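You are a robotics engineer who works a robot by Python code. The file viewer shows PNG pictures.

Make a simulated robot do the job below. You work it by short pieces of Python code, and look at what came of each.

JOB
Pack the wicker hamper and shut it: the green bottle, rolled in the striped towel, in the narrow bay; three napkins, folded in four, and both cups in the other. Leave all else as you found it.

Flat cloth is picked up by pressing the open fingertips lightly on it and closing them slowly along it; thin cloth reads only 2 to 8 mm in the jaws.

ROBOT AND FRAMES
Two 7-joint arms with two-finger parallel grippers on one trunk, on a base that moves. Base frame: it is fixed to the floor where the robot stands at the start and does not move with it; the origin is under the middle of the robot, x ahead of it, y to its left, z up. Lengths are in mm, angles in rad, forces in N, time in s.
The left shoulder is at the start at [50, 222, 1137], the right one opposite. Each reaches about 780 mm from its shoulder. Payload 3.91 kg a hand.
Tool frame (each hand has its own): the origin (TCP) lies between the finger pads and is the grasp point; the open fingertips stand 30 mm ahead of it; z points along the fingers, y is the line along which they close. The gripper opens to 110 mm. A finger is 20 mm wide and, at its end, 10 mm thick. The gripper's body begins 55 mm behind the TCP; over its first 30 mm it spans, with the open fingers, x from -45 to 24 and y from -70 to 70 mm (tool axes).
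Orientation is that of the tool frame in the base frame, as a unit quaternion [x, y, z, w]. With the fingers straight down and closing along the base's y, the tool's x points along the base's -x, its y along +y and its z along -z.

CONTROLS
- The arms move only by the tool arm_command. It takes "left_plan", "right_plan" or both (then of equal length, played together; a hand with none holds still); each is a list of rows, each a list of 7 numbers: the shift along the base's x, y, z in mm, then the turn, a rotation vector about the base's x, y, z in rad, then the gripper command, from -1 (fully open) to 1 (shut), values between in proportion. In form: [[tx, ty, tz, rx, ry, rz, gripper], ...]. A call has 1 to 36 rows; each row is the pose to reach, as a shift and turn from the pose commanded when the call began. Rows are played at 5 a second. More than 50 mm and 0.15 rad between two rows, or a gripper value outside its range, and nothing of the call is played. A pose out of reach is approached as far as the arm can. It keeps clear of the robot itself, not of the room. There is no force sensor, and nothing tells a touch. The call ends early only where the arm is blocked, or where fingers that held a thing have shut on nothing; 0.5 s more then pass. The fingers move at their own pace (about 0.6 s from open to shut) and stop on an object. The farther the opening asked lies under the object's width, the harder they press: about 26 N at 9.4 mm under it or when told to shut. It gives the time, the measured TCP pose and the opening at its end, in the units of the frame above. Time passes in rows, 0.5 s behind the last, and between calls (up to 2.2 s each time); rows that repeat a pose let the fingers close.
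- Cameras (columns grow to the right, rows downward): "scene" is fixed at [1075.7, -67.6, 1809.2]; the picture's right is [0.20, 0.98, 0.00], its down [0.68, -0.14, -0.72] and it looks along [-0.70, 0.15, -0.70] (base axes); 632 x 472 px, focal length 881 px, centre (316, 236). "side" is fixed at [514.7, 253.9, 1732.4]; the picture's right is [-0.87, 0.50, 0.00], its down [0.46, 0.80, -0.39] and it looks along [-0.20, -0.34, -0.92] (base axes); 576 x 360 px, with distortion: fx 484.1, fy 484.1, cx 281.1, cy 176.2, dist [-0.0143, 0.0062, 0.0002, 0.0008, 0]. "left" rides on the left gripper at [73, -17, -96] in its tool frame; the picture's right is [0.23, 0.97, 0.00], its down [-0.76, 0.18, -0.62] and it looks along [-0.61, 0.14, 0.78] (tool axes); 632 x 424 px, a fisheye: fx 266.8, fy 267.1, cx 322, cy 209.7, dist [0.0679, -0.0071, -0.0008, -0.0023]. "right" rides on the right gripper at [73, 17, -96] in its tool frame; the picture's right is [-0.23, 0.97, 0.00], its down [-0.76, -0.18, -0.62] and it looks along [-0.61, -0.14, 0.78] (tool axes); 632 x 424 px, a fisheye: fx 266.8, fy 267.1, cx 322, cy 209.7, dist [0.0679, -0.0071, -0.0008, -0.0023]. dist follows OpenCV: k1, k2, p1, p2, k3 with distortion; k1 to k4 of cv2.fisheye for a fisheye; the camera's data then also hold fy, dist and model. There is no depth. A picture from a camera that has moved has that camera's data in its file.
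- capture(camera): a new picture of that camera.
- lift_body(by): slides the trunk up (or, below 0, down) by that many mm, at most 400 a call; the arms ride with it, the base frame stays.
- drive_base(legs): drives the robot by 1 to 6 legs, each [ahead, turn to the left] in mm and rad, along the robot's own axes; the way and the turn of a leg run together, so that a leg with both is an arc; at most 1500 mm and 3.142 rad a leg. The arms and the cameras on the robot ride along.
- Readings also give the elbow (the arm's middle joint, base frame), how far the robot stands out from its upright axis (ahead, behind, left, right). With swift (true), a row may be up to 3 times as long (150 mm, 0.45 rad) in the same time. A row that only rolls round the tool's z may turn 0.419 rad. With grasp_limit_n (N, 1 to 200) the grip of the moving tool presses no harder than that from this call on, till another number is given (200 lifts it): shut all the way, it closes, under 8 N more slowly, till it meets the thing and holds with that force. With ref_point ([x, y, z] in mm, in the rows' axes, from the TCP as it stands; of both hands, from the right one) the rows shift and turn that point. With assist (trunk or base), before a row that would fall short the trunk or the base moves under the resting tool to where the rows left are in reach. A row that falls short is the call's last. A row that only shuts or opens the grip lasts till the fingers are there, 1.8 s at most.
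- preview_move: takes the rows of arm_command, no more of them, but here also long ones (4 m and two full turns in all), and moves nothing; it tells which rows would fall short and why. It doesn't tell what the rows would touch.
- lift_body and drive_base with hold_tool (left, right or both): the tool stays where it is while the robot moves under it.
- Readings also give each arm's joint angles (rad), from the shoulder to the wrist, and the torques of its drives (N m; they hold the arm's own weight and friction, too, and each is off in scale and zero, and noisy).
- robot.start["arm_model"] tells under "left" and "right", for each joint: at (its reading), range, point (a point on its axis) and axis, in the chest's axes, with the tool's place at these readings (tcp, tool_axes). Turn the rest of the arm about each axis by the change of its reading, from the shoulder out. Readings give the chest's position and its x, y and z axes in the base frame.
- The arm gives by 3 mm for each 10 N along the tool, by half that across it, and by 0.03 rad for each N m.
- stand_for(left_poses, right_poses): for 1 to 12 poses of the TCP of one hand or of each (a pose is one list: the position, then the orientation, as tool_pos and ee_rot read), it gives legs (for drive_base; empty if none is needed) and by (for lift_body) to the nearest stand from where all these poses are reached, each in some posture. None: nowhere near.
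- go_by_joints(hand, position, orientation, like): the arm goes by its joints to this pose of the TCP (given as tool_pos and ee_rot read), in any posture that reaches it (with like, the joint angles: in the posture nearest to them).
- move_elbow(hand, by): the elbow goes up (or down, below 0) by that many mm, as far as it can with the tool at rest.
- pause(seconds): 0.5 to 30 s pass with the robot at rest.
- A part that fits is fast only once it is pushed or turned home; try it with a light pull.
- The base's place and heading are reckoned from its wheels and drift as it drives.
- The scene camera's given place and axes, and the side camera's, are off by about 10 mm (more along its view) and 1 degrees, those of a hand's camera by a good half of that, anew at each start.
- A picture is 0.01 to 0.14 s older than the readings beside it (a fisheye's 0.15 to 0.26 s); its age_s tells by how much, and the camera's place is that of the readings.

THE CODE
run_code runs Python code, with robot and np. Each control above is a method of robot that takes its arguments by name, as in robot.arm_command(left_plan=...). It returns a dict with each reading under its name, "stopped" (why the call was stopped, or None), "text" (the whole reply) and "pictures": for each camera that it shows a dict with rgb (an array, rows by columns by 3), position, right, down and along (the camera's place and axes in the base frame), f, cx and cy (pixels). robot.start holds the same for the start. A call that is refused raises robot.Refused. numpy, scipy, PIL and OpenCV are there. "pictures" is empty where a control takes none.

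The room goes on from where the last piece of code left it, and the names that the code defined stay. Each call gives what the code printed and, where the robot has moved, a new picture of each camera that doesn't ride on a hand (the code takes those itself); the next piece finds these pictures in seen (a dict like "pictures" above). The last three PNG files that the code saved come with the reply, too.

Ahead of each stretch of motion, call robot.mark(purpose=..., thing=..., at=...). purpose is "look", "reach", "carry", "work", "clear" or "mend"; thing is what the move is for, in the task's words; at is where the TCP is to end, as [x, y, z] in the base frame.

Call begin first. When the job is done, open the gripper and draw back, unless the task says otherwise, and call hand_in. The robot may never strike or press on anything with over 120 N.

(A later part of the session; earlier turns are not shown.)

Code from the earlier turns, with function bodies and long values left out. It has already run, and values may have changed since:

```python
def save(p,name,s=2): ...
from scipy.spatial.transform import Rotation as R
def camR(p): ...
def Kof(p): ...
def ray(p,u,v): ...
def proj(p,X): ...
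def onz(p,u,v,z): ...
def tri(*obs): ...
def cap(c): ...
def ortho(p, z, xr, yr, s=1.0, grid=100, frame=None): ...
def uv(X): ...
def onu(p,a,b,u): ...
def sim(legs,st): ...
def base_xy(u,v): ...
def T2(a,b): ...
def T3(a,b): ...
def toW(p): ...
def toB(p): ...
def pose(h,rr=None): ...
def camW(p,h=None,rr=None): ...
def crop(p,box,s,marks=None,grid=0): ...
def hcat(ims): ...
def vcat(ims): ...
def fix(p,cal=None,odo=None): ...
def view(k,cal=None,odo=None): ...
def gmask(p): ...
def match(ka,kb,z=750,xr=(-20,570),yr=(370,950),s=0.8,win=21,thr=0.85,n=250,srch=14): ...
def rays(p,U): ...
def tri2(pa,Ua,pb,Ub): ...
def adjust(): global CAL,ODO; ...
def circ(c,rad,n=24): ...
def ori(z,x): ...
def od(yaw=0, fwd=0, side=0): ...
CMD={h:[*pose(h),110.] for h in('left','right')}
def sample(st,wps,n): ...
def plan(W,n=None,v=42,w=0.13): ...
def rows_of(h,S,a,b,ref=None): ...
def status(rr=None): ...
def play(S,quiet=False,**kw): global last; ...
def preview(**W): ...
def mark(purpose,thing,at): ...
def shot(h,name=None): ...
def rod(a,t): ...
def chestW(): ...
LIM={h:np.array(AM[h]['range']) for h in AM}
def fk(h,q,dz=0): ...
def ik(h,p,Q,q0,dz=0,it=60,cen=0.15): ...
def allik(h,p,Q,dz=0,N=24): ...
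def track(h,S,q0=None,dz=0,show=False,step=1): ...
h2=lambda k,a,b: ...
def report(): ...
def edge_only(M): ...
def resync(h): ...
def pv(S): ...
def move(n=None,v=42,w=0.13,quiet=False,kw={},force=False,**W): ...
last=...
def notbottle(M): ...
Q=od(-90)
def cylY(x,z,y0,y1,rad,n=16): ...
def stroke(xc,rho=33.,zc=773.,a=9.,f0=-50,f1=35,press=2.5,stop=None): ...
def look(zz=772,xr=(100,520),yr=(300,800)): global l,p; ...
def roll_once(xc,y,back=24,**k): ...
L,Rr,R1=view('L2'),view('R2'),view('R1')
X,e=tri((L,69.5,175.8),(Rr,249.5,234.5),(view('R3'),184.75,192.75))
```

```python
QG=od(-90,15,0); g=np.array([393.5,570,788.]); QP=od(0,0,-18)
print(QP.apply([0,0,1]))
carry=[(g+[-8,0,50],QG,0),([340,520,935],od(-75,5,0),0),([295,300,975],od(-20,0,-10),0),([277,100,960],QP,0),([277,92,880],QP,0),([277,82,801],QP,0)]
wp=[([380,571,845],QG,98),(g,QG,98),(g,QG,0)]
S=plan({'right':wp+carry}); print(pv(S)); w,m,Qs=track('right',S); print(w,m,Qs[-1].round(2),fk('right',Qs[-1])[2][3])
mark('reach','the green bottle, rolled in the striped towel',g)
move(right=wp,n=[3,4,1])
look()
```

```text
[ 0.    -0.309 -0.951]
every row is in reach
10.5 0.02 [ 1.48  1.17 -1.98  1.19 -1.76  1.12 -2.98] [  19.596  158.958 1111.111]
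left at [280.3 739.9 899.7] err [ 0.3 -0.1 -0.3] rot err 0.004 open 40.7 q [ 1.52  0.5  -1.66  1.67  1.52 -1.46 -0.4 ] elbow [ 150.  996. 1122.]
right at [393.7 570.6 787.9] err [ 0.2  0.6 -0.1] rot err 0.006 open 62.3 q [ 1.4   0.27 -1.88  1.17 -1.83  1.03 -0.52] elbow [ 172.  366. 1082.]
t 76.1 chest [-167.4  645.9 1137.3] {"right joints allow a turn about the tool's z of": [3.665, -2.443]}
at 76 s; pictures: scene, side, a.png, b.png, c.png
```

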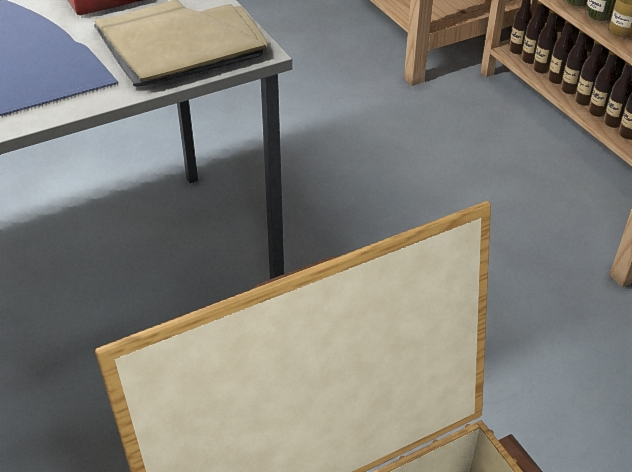

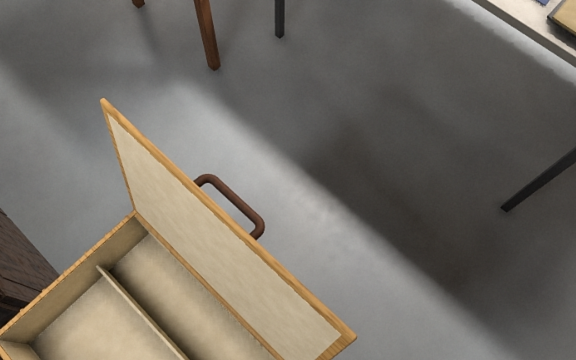

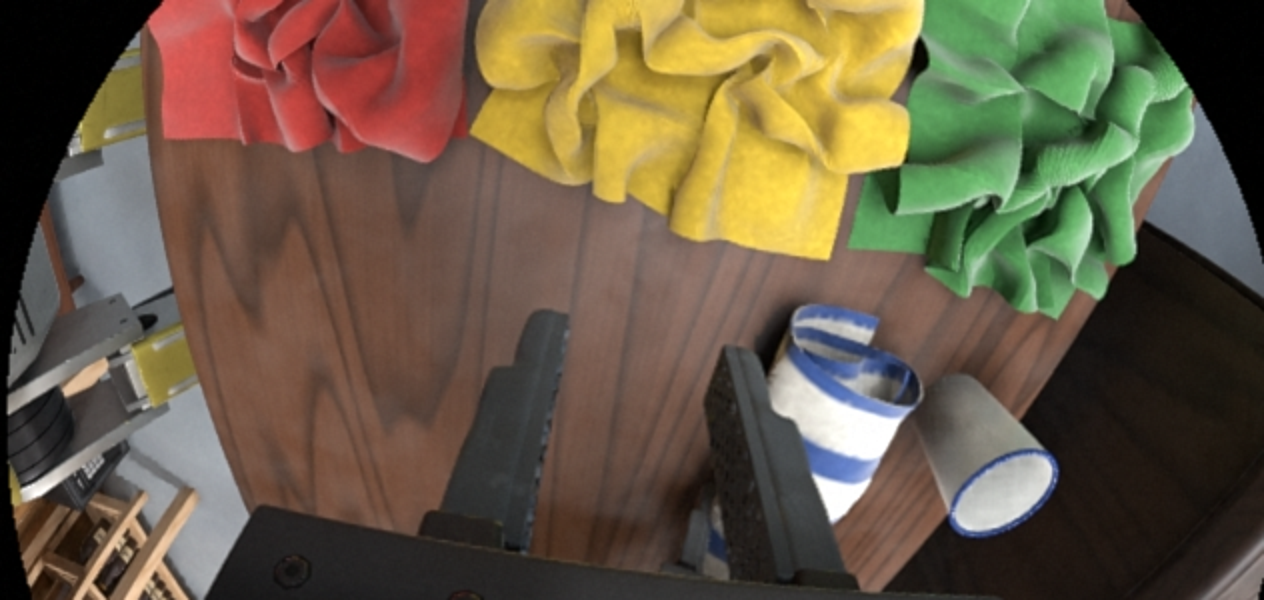

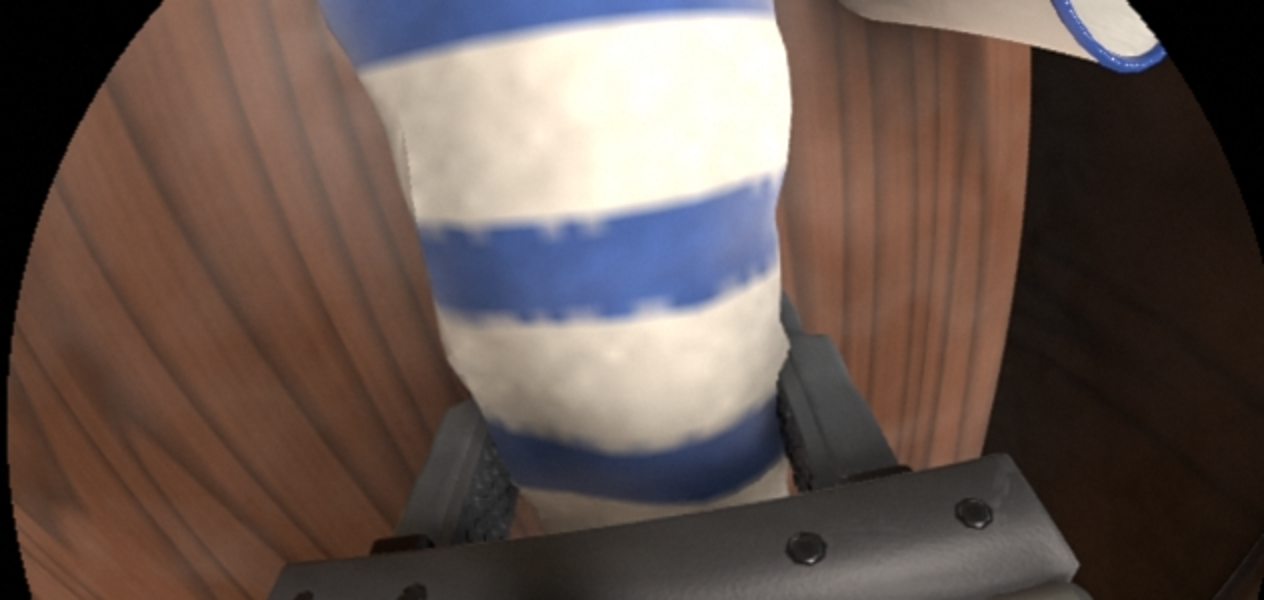

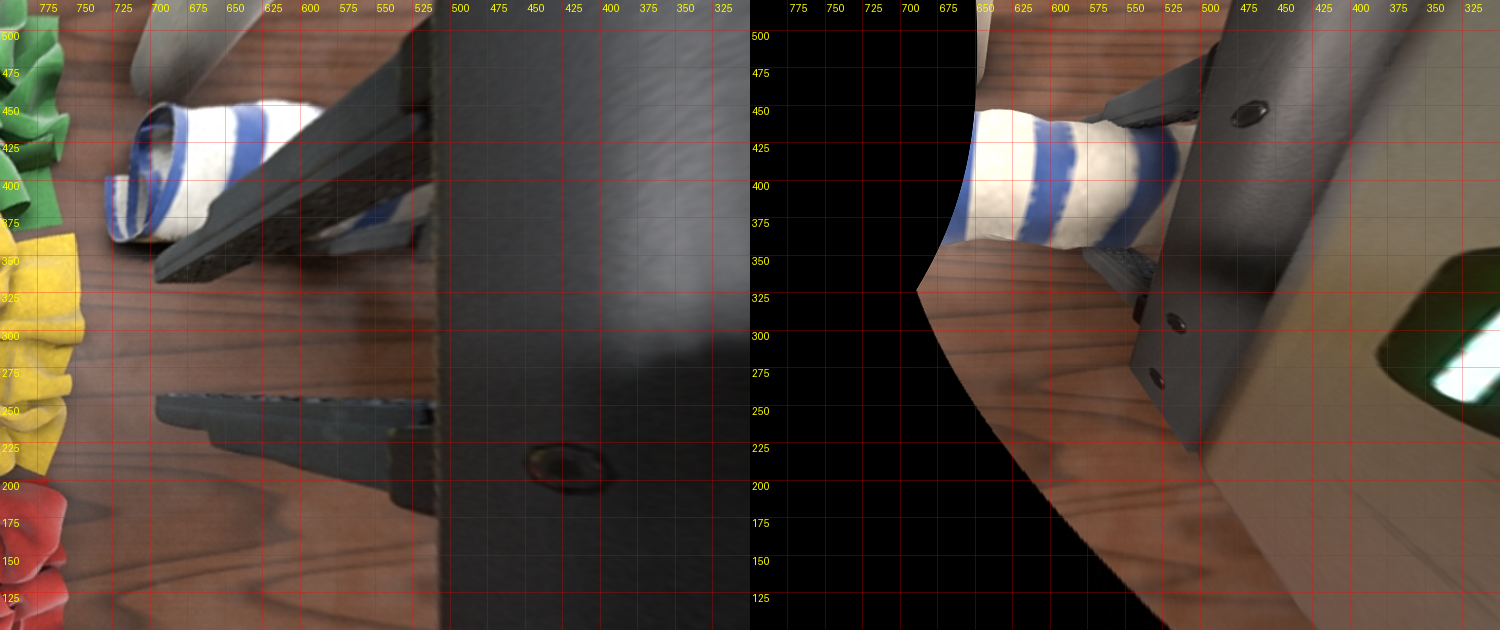

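```python
mark('carry','the green bottle, rolled in the striped towel',[277,82,800])
move(right=[(g+[-6,-4,55],QG,0),([350,500,940],od(-75,3,0),0),([295,290,970],od(-20,0,-10),0),([277,110,945],QP,0)],n=[3,4,8,6])
p=shot('right'); l=shot('left'); sd=cap('side')
crop(p,(0,0,632,330),2).save('b.png'); crop(l,(100,100,632,424),2).save('a.png'); save(sd,'c.png')
```

```text
left at [280.4 739.5 899.6] err [ 0.4 -0.5 -0.4] rot err 0.002 open 40.7 q [ 1.52  0.5  -1.66  1.67  1.52 -1.46 -0.4 ] elbow [ 150.  996. 1122.]
right at [276.5 111.1 944.9] err [-0.5  1.1 -0.1] rot err 0.003 open 62.3 q [ 1.77  1.28 -1.87  1.44 -1.81  1.53 -2.96] elbow [ -10.  146. 1153.]
t 81.4 chest [-167.   645.5 1137.5] {"right joints allow a turn about the tool's z of": [5.934, 0.0]}
at 82 s; pictures: scene, side, b.png, a.png, c.png
```

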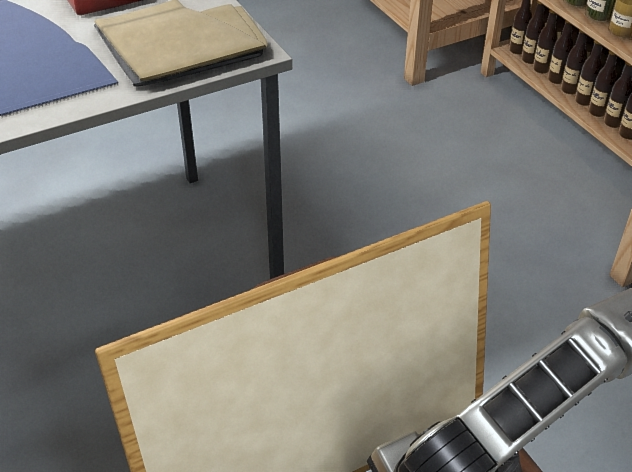

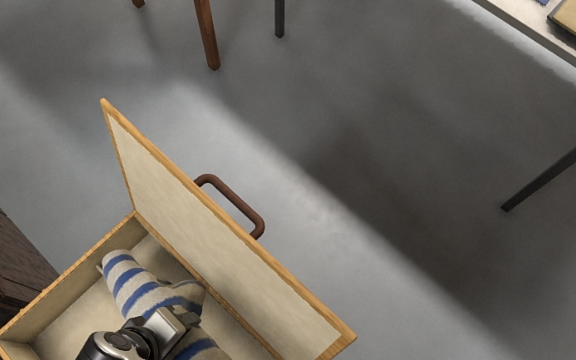

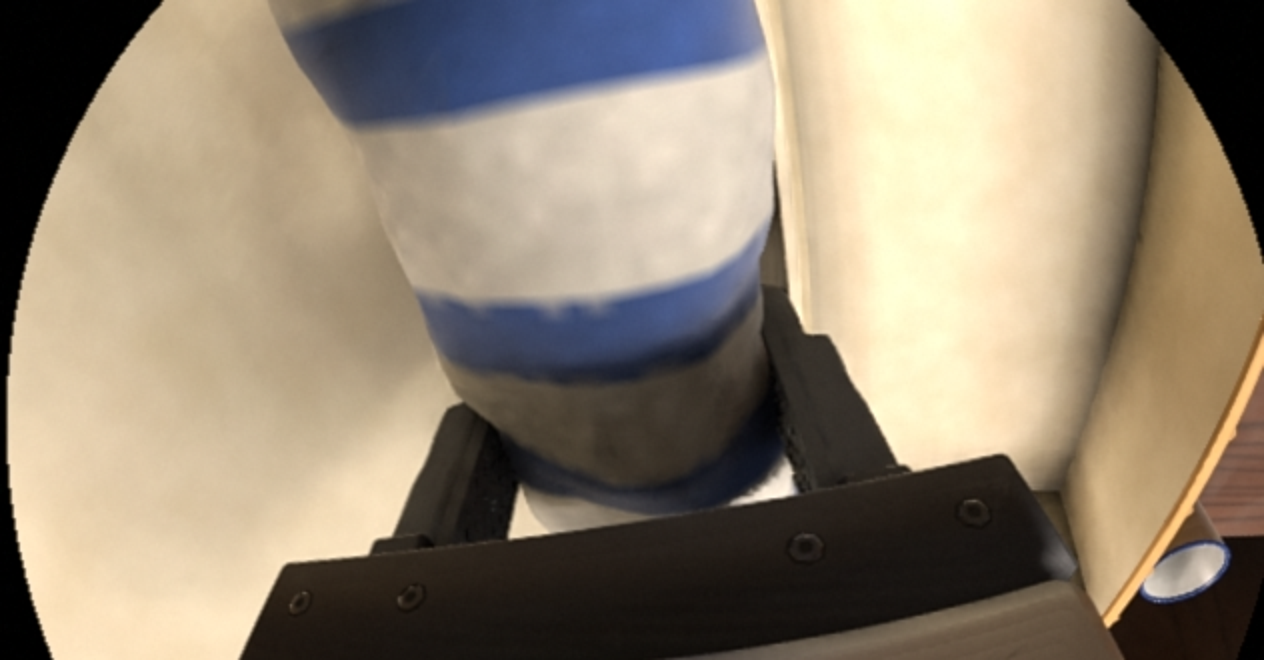

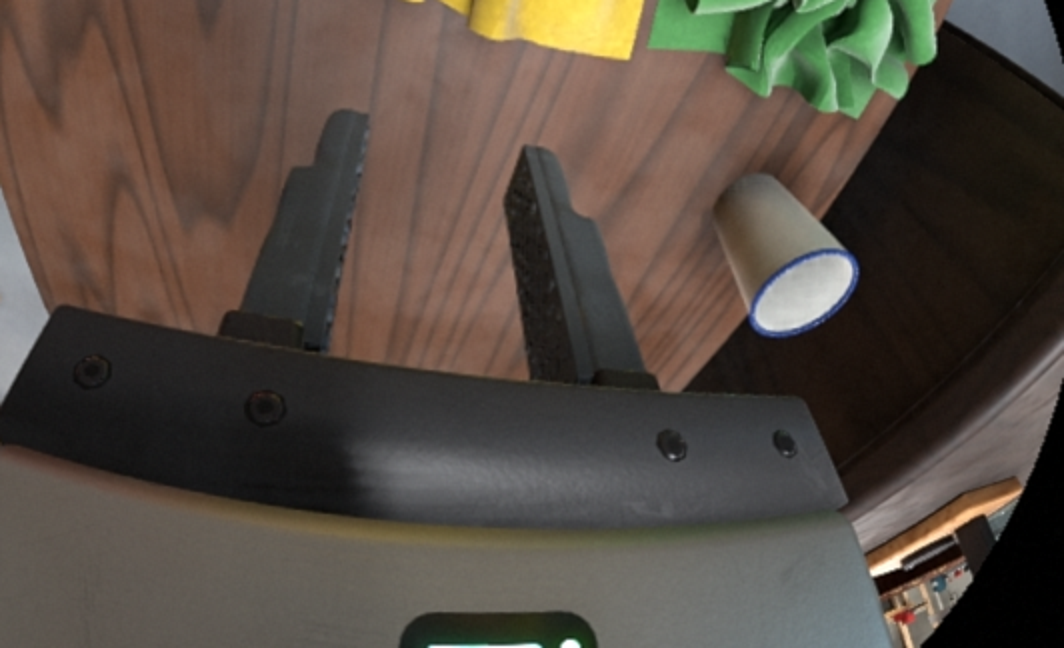

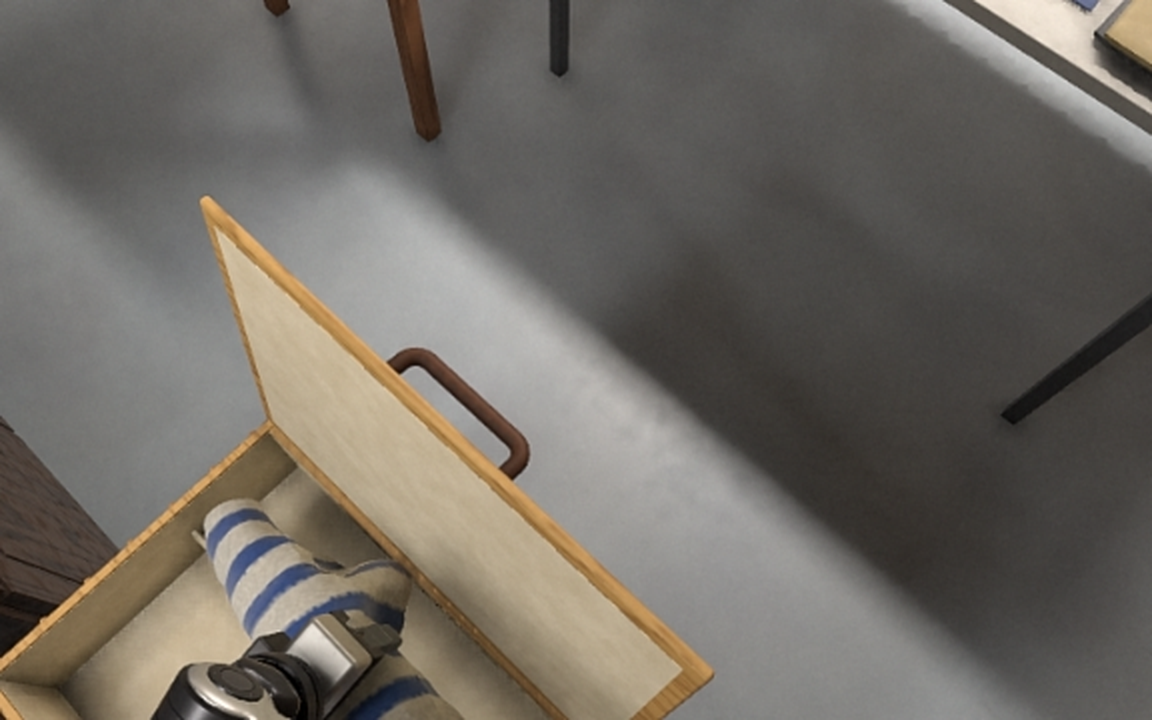

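```python
crop(sd,(60,200,280,360),6).save('c.png')
m=np.array([[x,y,z] for x in np.arange(100,520,20) for y,z in[(135,808),(22,749),(22,861),(324,749),(324,861)]])
crop(p,(0,0,632,424),2,proj(p,m)).save('b.png')
```

```text
at 82 s; pictures: c.png, b.png
```

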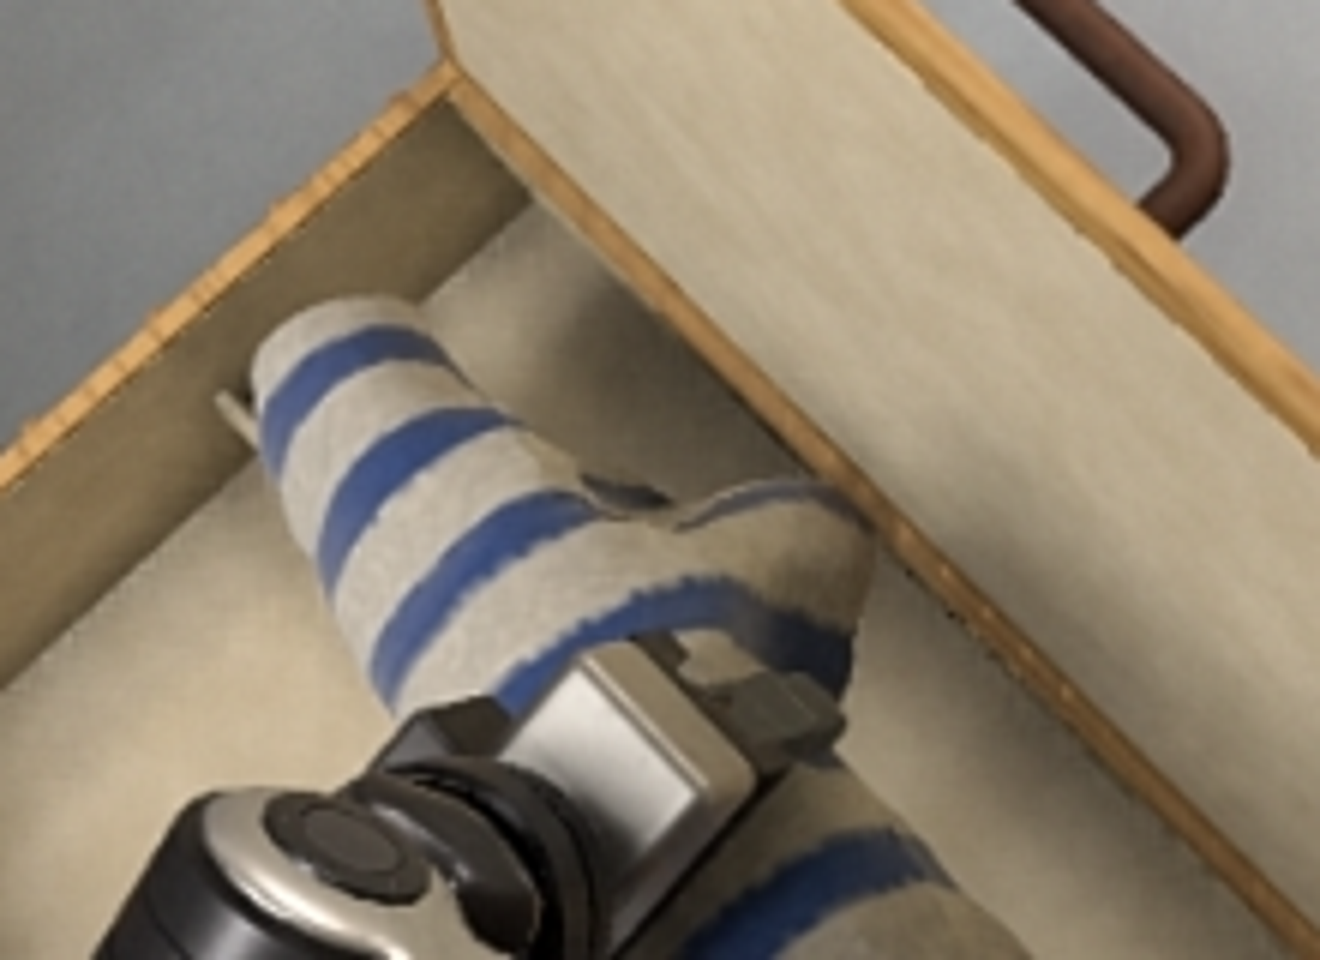

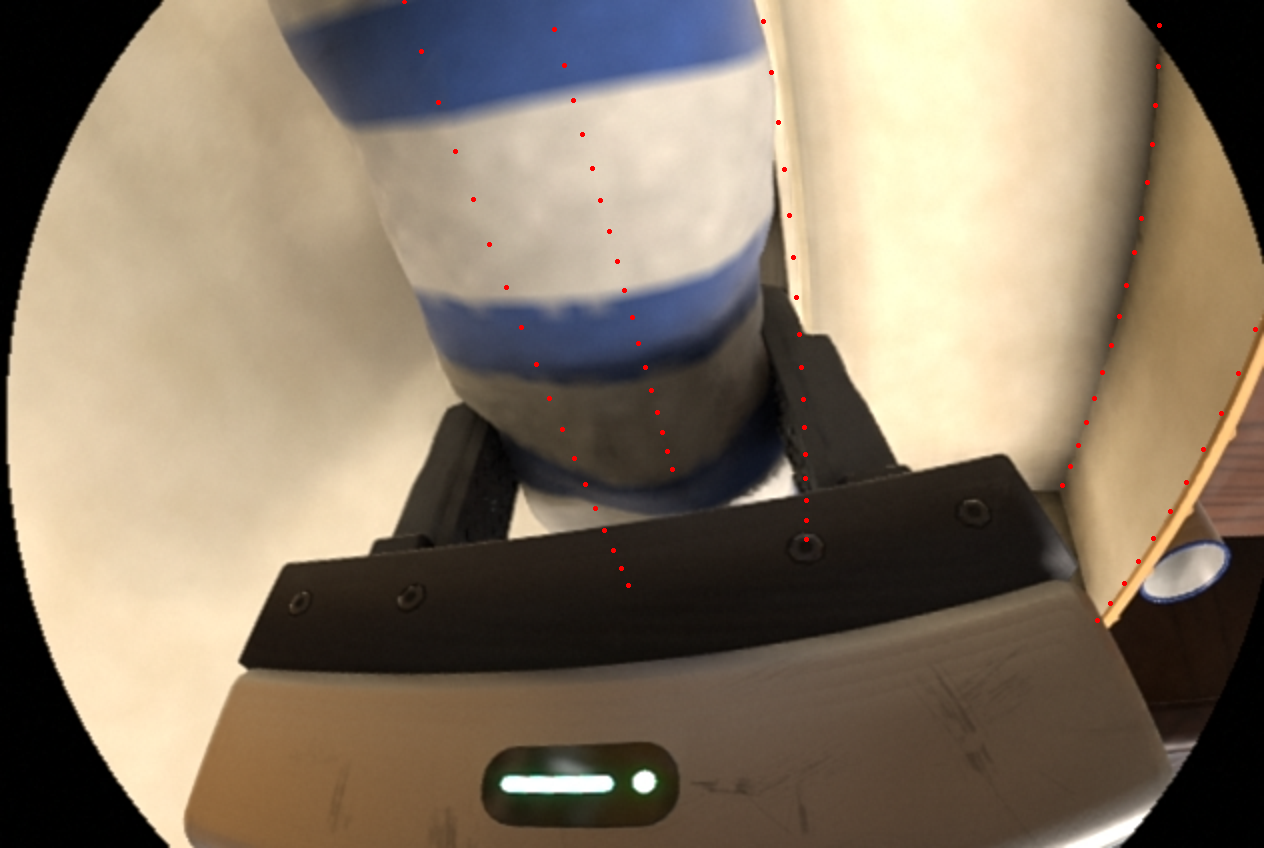

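```python
QP2=od(0,0,-12)
move(right=[([277,108,875],QP,0),([277,84,828],od(0,0,-14),0),([277,77.5,798.5],QP2,0)],n=[3,3,4])
print(last['right_joint torques'])
p=shot('right'); sd=cap('side')
crop(sd,(60,200,280,360),5).save('c.png'); crop(p,(0,0,632,330),2).save('b.png')
```

```text
right hand would fall short: row 6, 7, 8, 9, 10 (row 6: joint 7 at its end (1 is at the shoulder); short by 10.0 mm and 0.017 rad; another posture of the arm reaches the last pose; with assist the robot looks for a place from which the rows are in reach)
Traceback (most recent call last):
  File "code40", line 3, in <module>
    move(right=[([277,108,875],QP,0),([277,84,828],od(0,0,-14),0),([277,77.5,798.5],QP2,0)],n=[3,3,4])
    ~~~~^^^^^^^^^^^^^^^^^^^^^^^^^^^^^^^^^^^^^^^^^^^^^^^^^^^^^^^^^^^^^^^^^^^^^^^^^^^^^^^^^^^^^^^^^^^^^^
  File "code23", line 9, in move
    if 'every row is in reach' not in t and not force: print(t); raise RuntimeError('not in reach')
                                                                 ^^^^^^^^^^^^^^^^^^^^^^^^^^^^^^^^^^
RuntimeError: not in reach
at 82 s; pictures: scene, side
```

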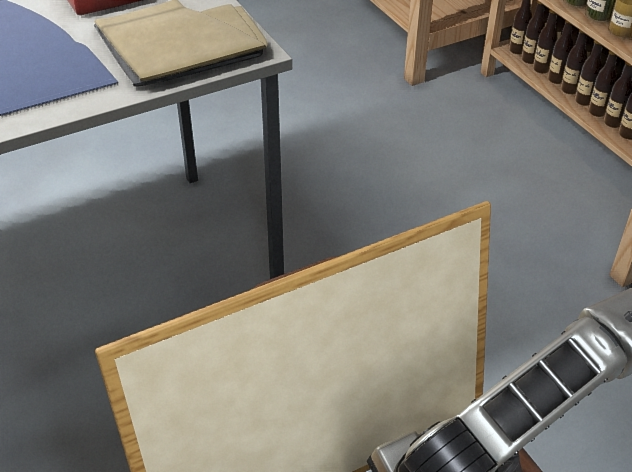

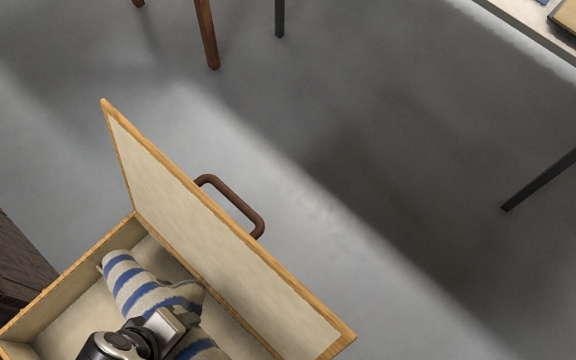

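```python
def family(h,p,Q,q0,dz=0,steps=8,d=0.12):
    lo,hi=LIM[h].copy().T; sv=LIM[h].copy(); LIM[h][:]=np.array([-9,9]); out=[]
    qs,e=ik(h,np.array(p,float),Q,q0,dz,40,0)
    for sg in(-1,1):
        q=qs.copy(); prev=None
        for i in range(steps):
            x,M,pts,axs=fk(h,q,dz); J=np.vstack([np.cross(axs,x-pts).T/300,axs.T]); nv=np.linalg.svd(J)[2][-1]
            nv*=np.sign(nv@prev) if prev is not None else sg*np.sign(nv[0]); prev=nv
            q,e=ik(h,np.array(p,float),Q,q+d*2*nv,dz,15,0); out.append((sg*(i+1),q,fk(h,q,dz)[2][3]))
    LIM[h][:]=sv; out.append((0,qs,fk(h,qs,dz)[2][3]))
    for i,q,el in sorted(out,key=lambda o:o[0]): print(i,q.round(2),el.round(),'ok' if ((q>lo)&(q<hi)).all() else '')
family('right',[277,77.5,798.5],QP2,last['right_joint angles'],steps=5,d=.2)
for side,yaw in[(-18,0),(-15,-2),(-12,-3),(-12,-5)]:
    Qx=R.from_euler('z',yaw,degrees=True)*od(0,0,side); print(side,yaw,pv(plan({'right':[([277,108,875],QP,0),([277,84,828],Qx,0),([277,77.5,798.5],Qx,0)]},[3,3,4])))
```

```text
-5 [ 0.57  0.98 -0.42  1.1  -2.32  1.51 -3.3 ] [  -4.  182. 1002.] 
-4 [ 0.69  1.07 -0.71  1.1  -2.14  1.42 -3.23] [  -3.  169. 1029.] 
-3 [ 0.86  1.14 -1.02  1.1  -1.99  1.33 -3.18] [   0.  162. 1053.] 
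-2 [ 1.04  1.17 -1.33  1.1  -1.86  1.25 -3.15] [   6.  158. 1074.] 
-1 [ 1.24  1.18 -1.64  1.1  -1.74  1.17 -3.13] [  13.  158. 1093.] 
0 [ 1.44  1.16 -1.96  1.1  -1.61  1.09 -3.12] [  22.  160. 1112.] 
1 [ 1.62  1.11 -2.27  1.1  -1.46  1.   -3.13] [  33.  165. 1131.] 
2 [ 1.76  1.04 -2.56  1.1  -1.28  0.9  -3.15] [  48.  174. 1151.] 
3 [ 1.85  0.94 -2.82  1.1  -1.05  0.79 -3.21] [  67.  189. 1169.] 
4 [ 1.89  0.82 -3.04  1.1  -0.79  0.7  -3.32] [  87.  208. 1181.] 
5 [ 1.89  0.72 -3.22  1.1  -0.49  0.63 -3.46] [ 105.  229. 1188.] 
-18 0 every row is in reach
-15 -2 right hand would fall short: row 10 (row 10: joint 7 at its end (1 is at the shoulder); short by 5.0 mm and 0.0 rad; another posture of the arm reaches the last pose; with assist the robot looks for a place from which the rows are in reach)
-12 -3 right hand would fall short: row 6, 7, 8, 9, 10 (row 6: joint 7 at its end (1 is at the shoulder); short by 8.0 mm and 0.017 rad; another posture of the arm reaches the last pose; with assist the robot looks for a place from which the rows are in reach)
-12 -5 right hand would fall short: row 7, 8, 9, 10 (row 7: joint 7 at its end (1 is at the shoulder); short by 4.0 mm and 0.0 rad; another posture of the arm reaches the last pose; with assist the robot looks for a place from which the rows are in reach)
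at 82 s; pictures: scene, side
```

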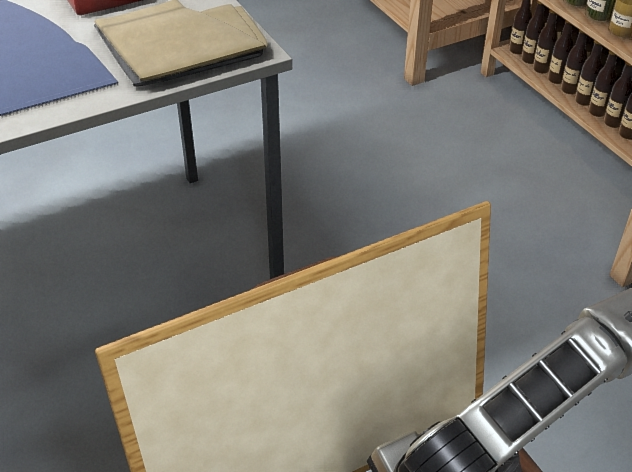

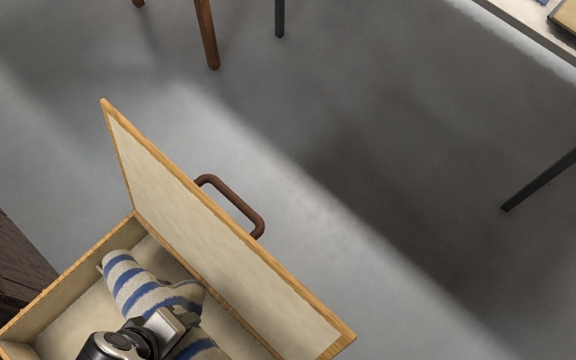

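```python
QP2=R.from_euler('z',-3,degrees=True)*od(0,2,-16)
move(right=[([272,108,875],od(-2,1,-18),0),([269,83,828],QP2,0),([268,76,799],QP2,0)],n=[3,3,4])
print(last['right_joint torques'])
p=shot('right'); sd=cap('side')
crop(sd,(60,200,280,360),5).save('c.png'); crop(p,(0,0,632,330),2).save('b.png')
```

```text
left at [280.3 739.8 899.6] err [ 0.3 -0.2 -0.4] rot err 0.003 open 40.7 q [ 1.52  0.5  -1.66  1.67  1.52 -1.46 -0.4 ] elbow [ 150.  996. 1122.]
right at [267.8  77.1 800.2] err [-0.2  1.1  1.2] rot err 0.008 open 62.3 q [ 1.47  1.21 -1.99  1.22 -1.74  1.07 -2.96] elbow [   8.  153. 1117.]
t 83.9 chest [-167.2  645.7 1137.6] {"right joints allow a turn about the tool's z of": [5.934, 0.0]}
[15.17, 1.45, 3.74, -1.17, -0.61, -0.05, 0.06]
at 84 s; pictures: scene, side, c.png, b.png
```

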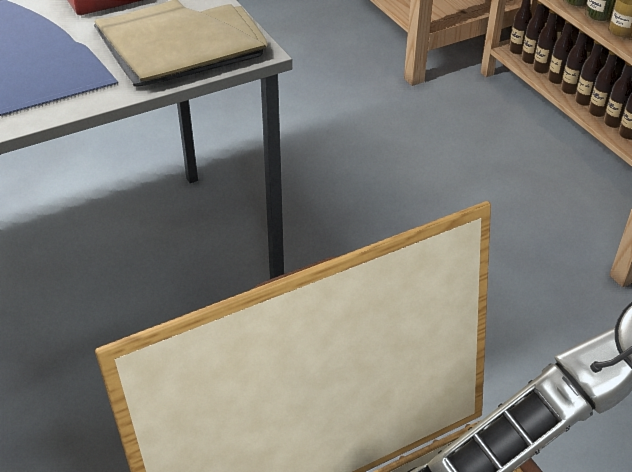

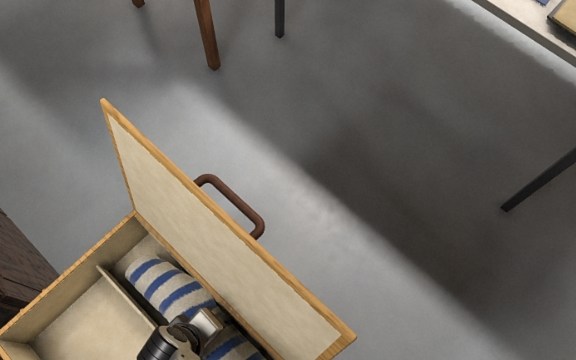

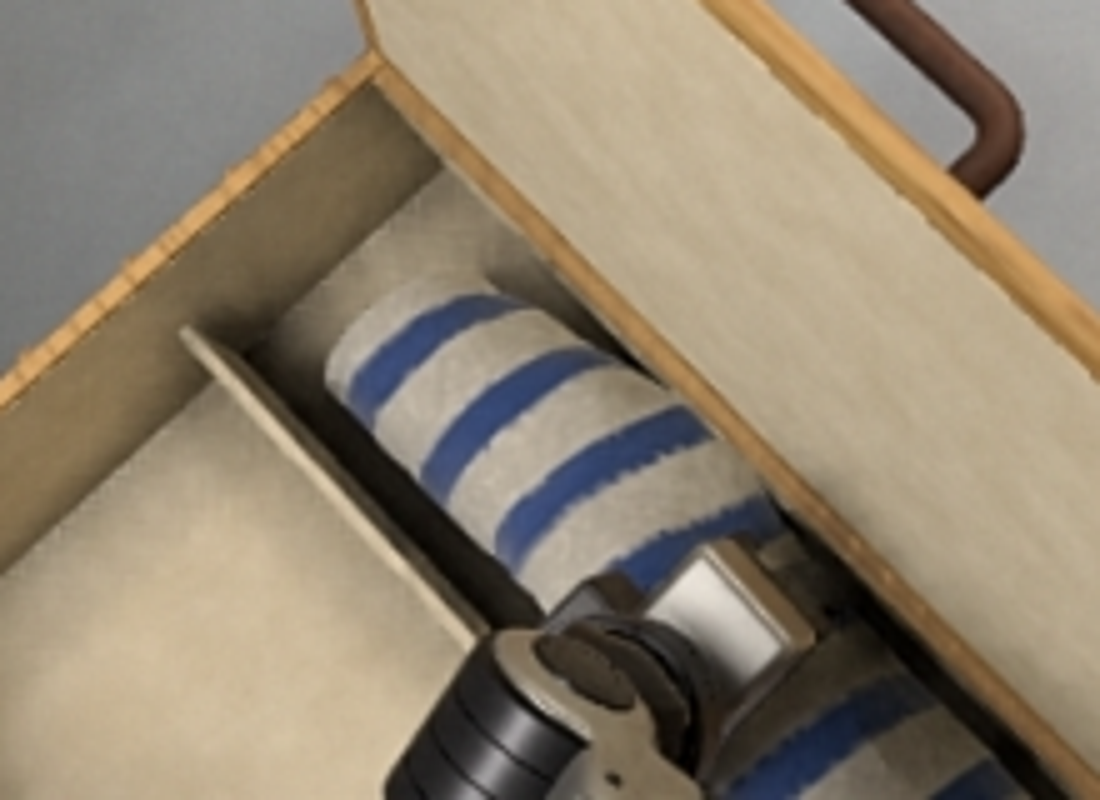

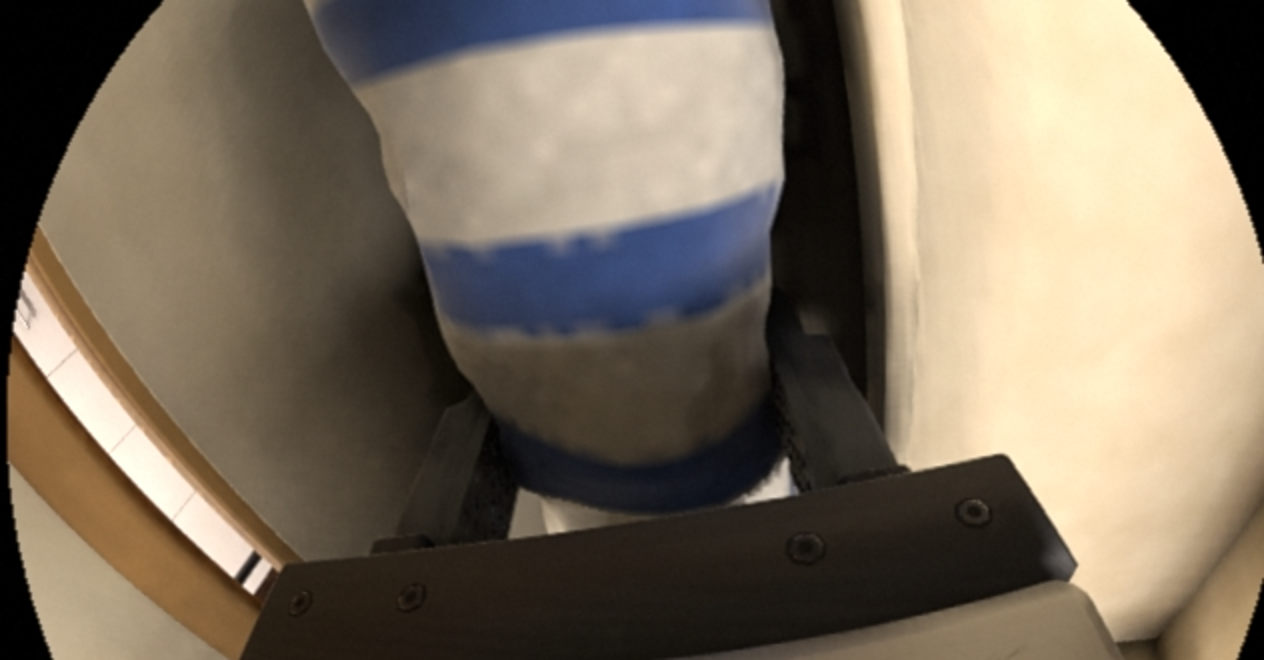

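```python
l=shot('left','L6')
hcat([ortho(view(k),746,(-20,300),(720,960),2.6,25) for k in('L5','L6','L1')]).save('a.png')
hcat([ortho(view(k),746,(280,580),(720,960),2.6,25) for k in('L2','L6','L1')]).save('b.png')
crop(view('L5'),(180,0,500,260),5).save('c.png')
```

```text
at 84 s; pictures: a.png, b.png, c.png
```

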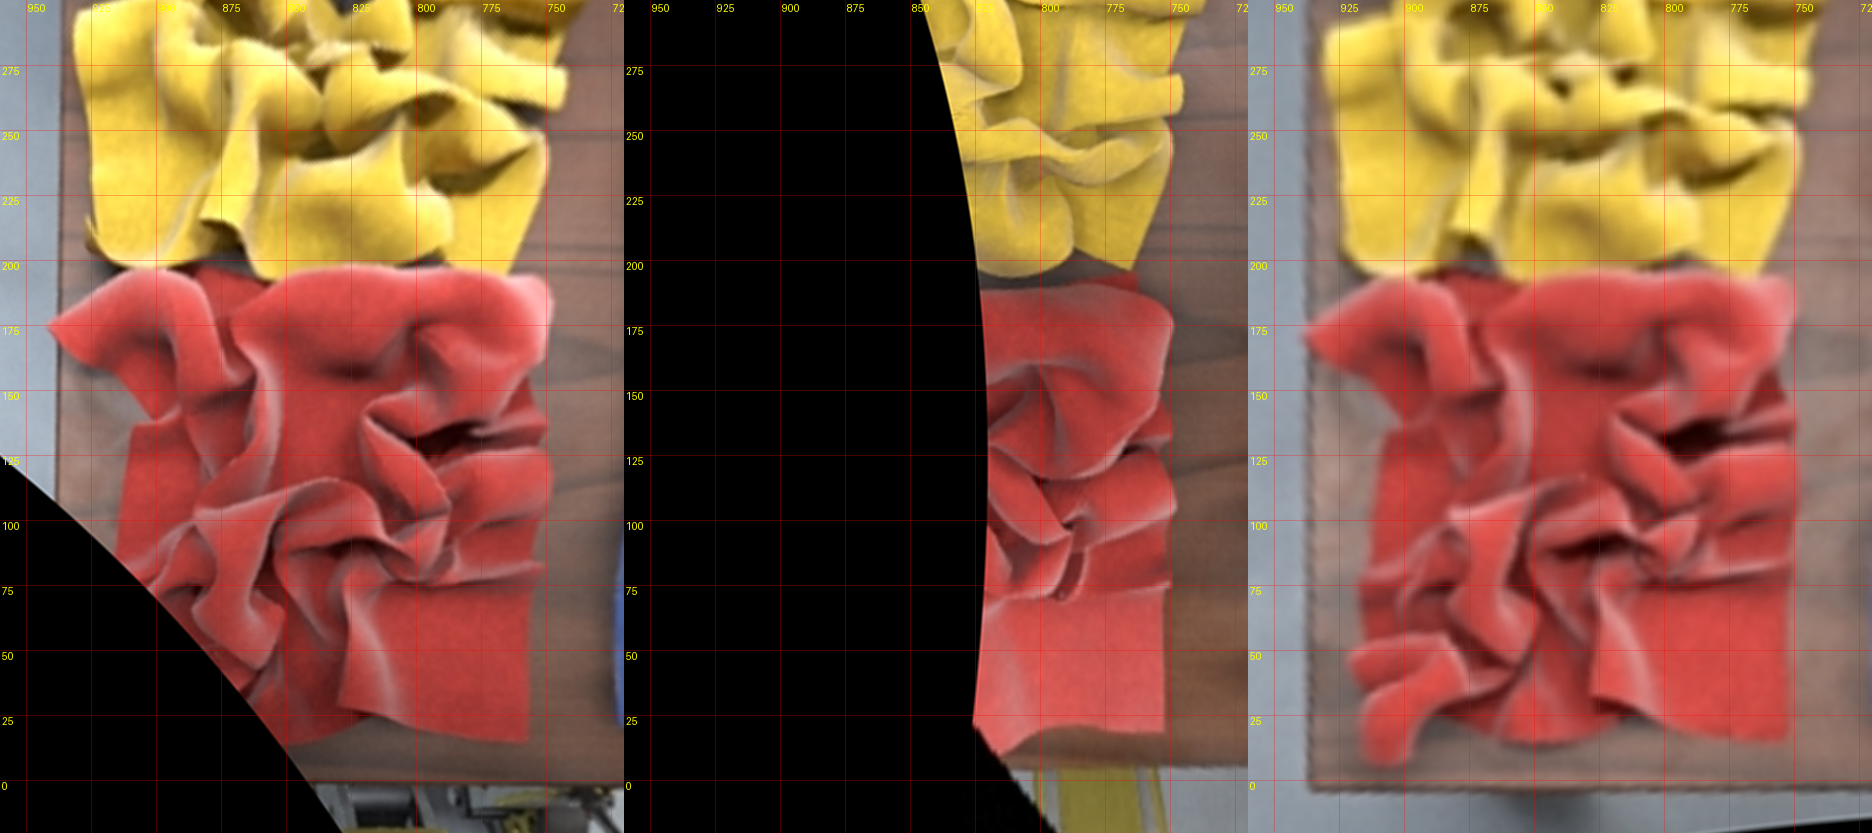

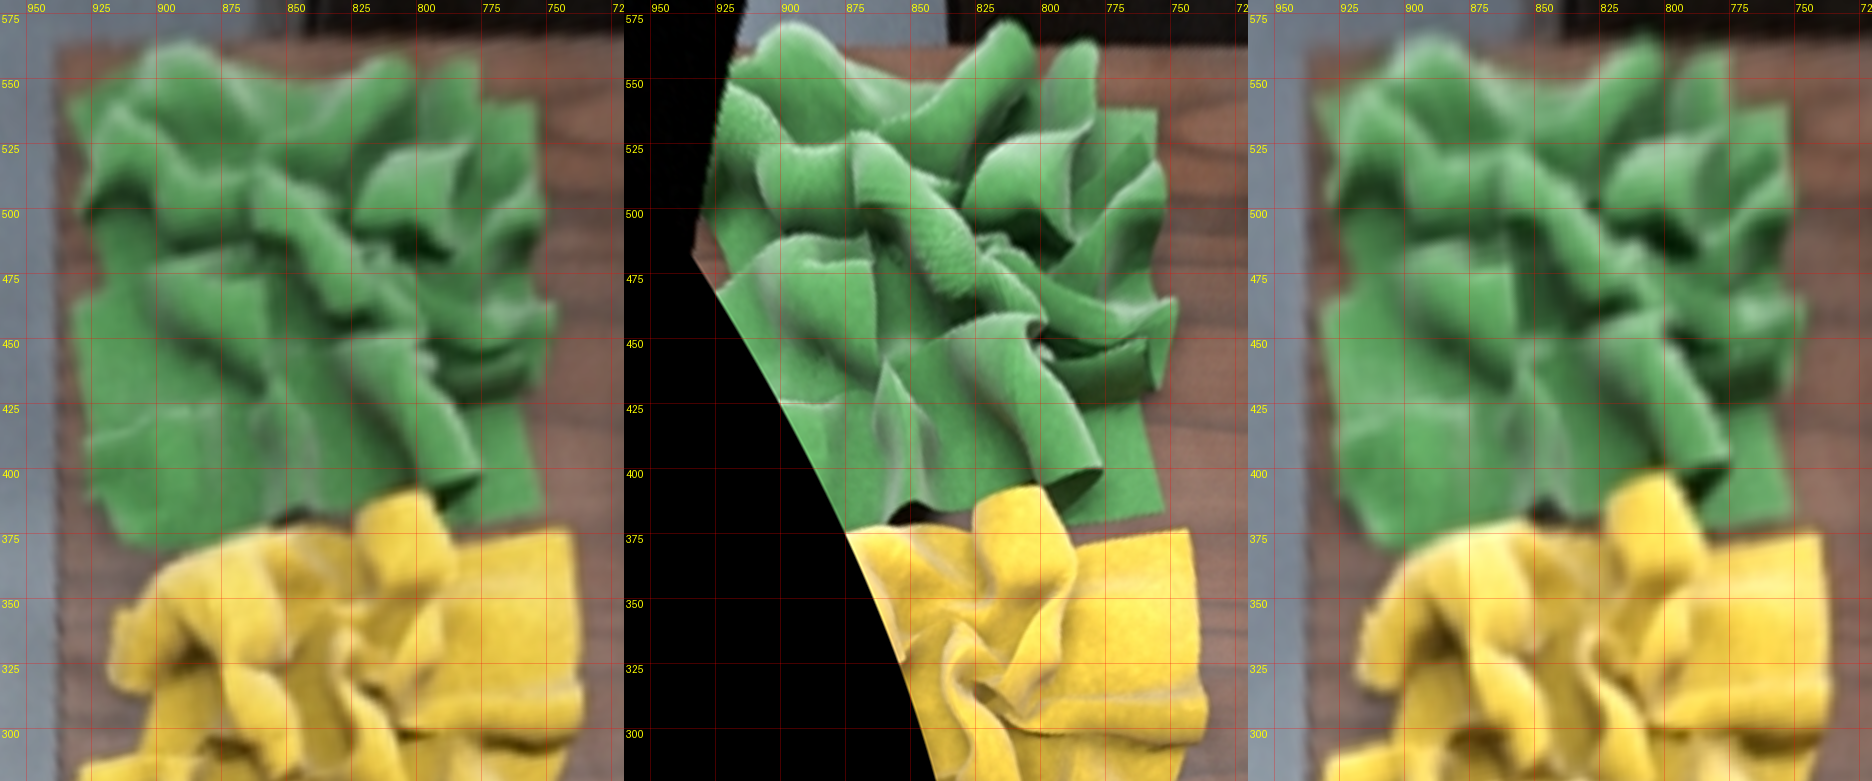

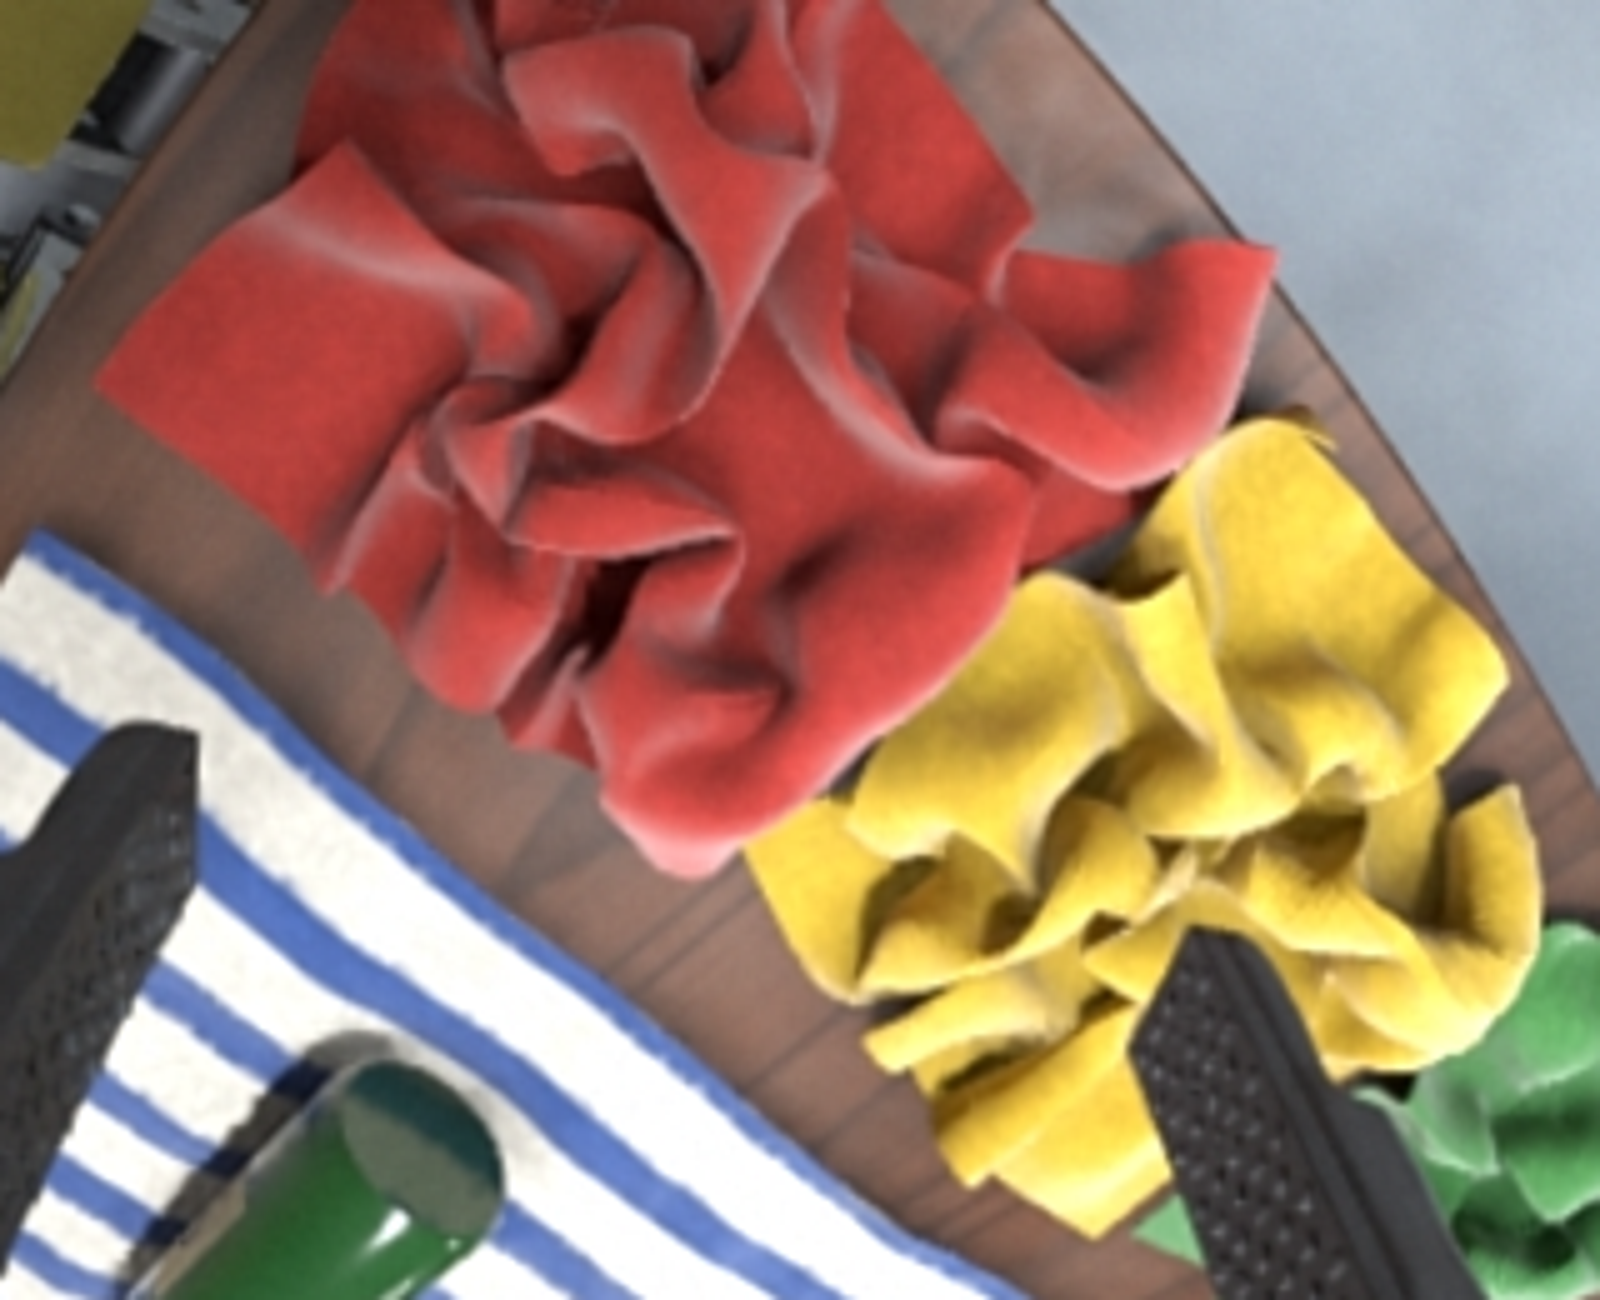

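```python
c=CMD['right'][0].copy(); zt=QP2.apply([0,0,1])
mark('clear','the green bottle, rolled in the striped towel',c-zt*120)
move(right=[(c+[0,0,.5],QP2,74),(c-zt*60,QP2,76),(c-zt*125,QP2,76)],n=[2,2,2],quiet=True)
p=shot('right'); sd=cap('side')
vcat([crop(p,(0,0,632,300),2),crop(sd,(60,200,280,360),4)]).save('a.png')
QR=od(-19); QL=od(4,-10)
mark('reach','the yellow napkin',[205,765,771])
S=plan({'right':[([240,380,935],od(-12,0,-5),50),([198,738,825],QR,30)],'left':[([330,790,890],od(-45,-5),40),([366,760,825],QL,32)]}); print(pv(S)); print(track('right',S)[:2],track('left',S)[:2])
```

```text
every row is in reach
(np.float64(0.0), np.float64(0.18)) (np.float64(0.0), np.float64(0.51))
at 86 s; pictures: scene, side, a.png
```

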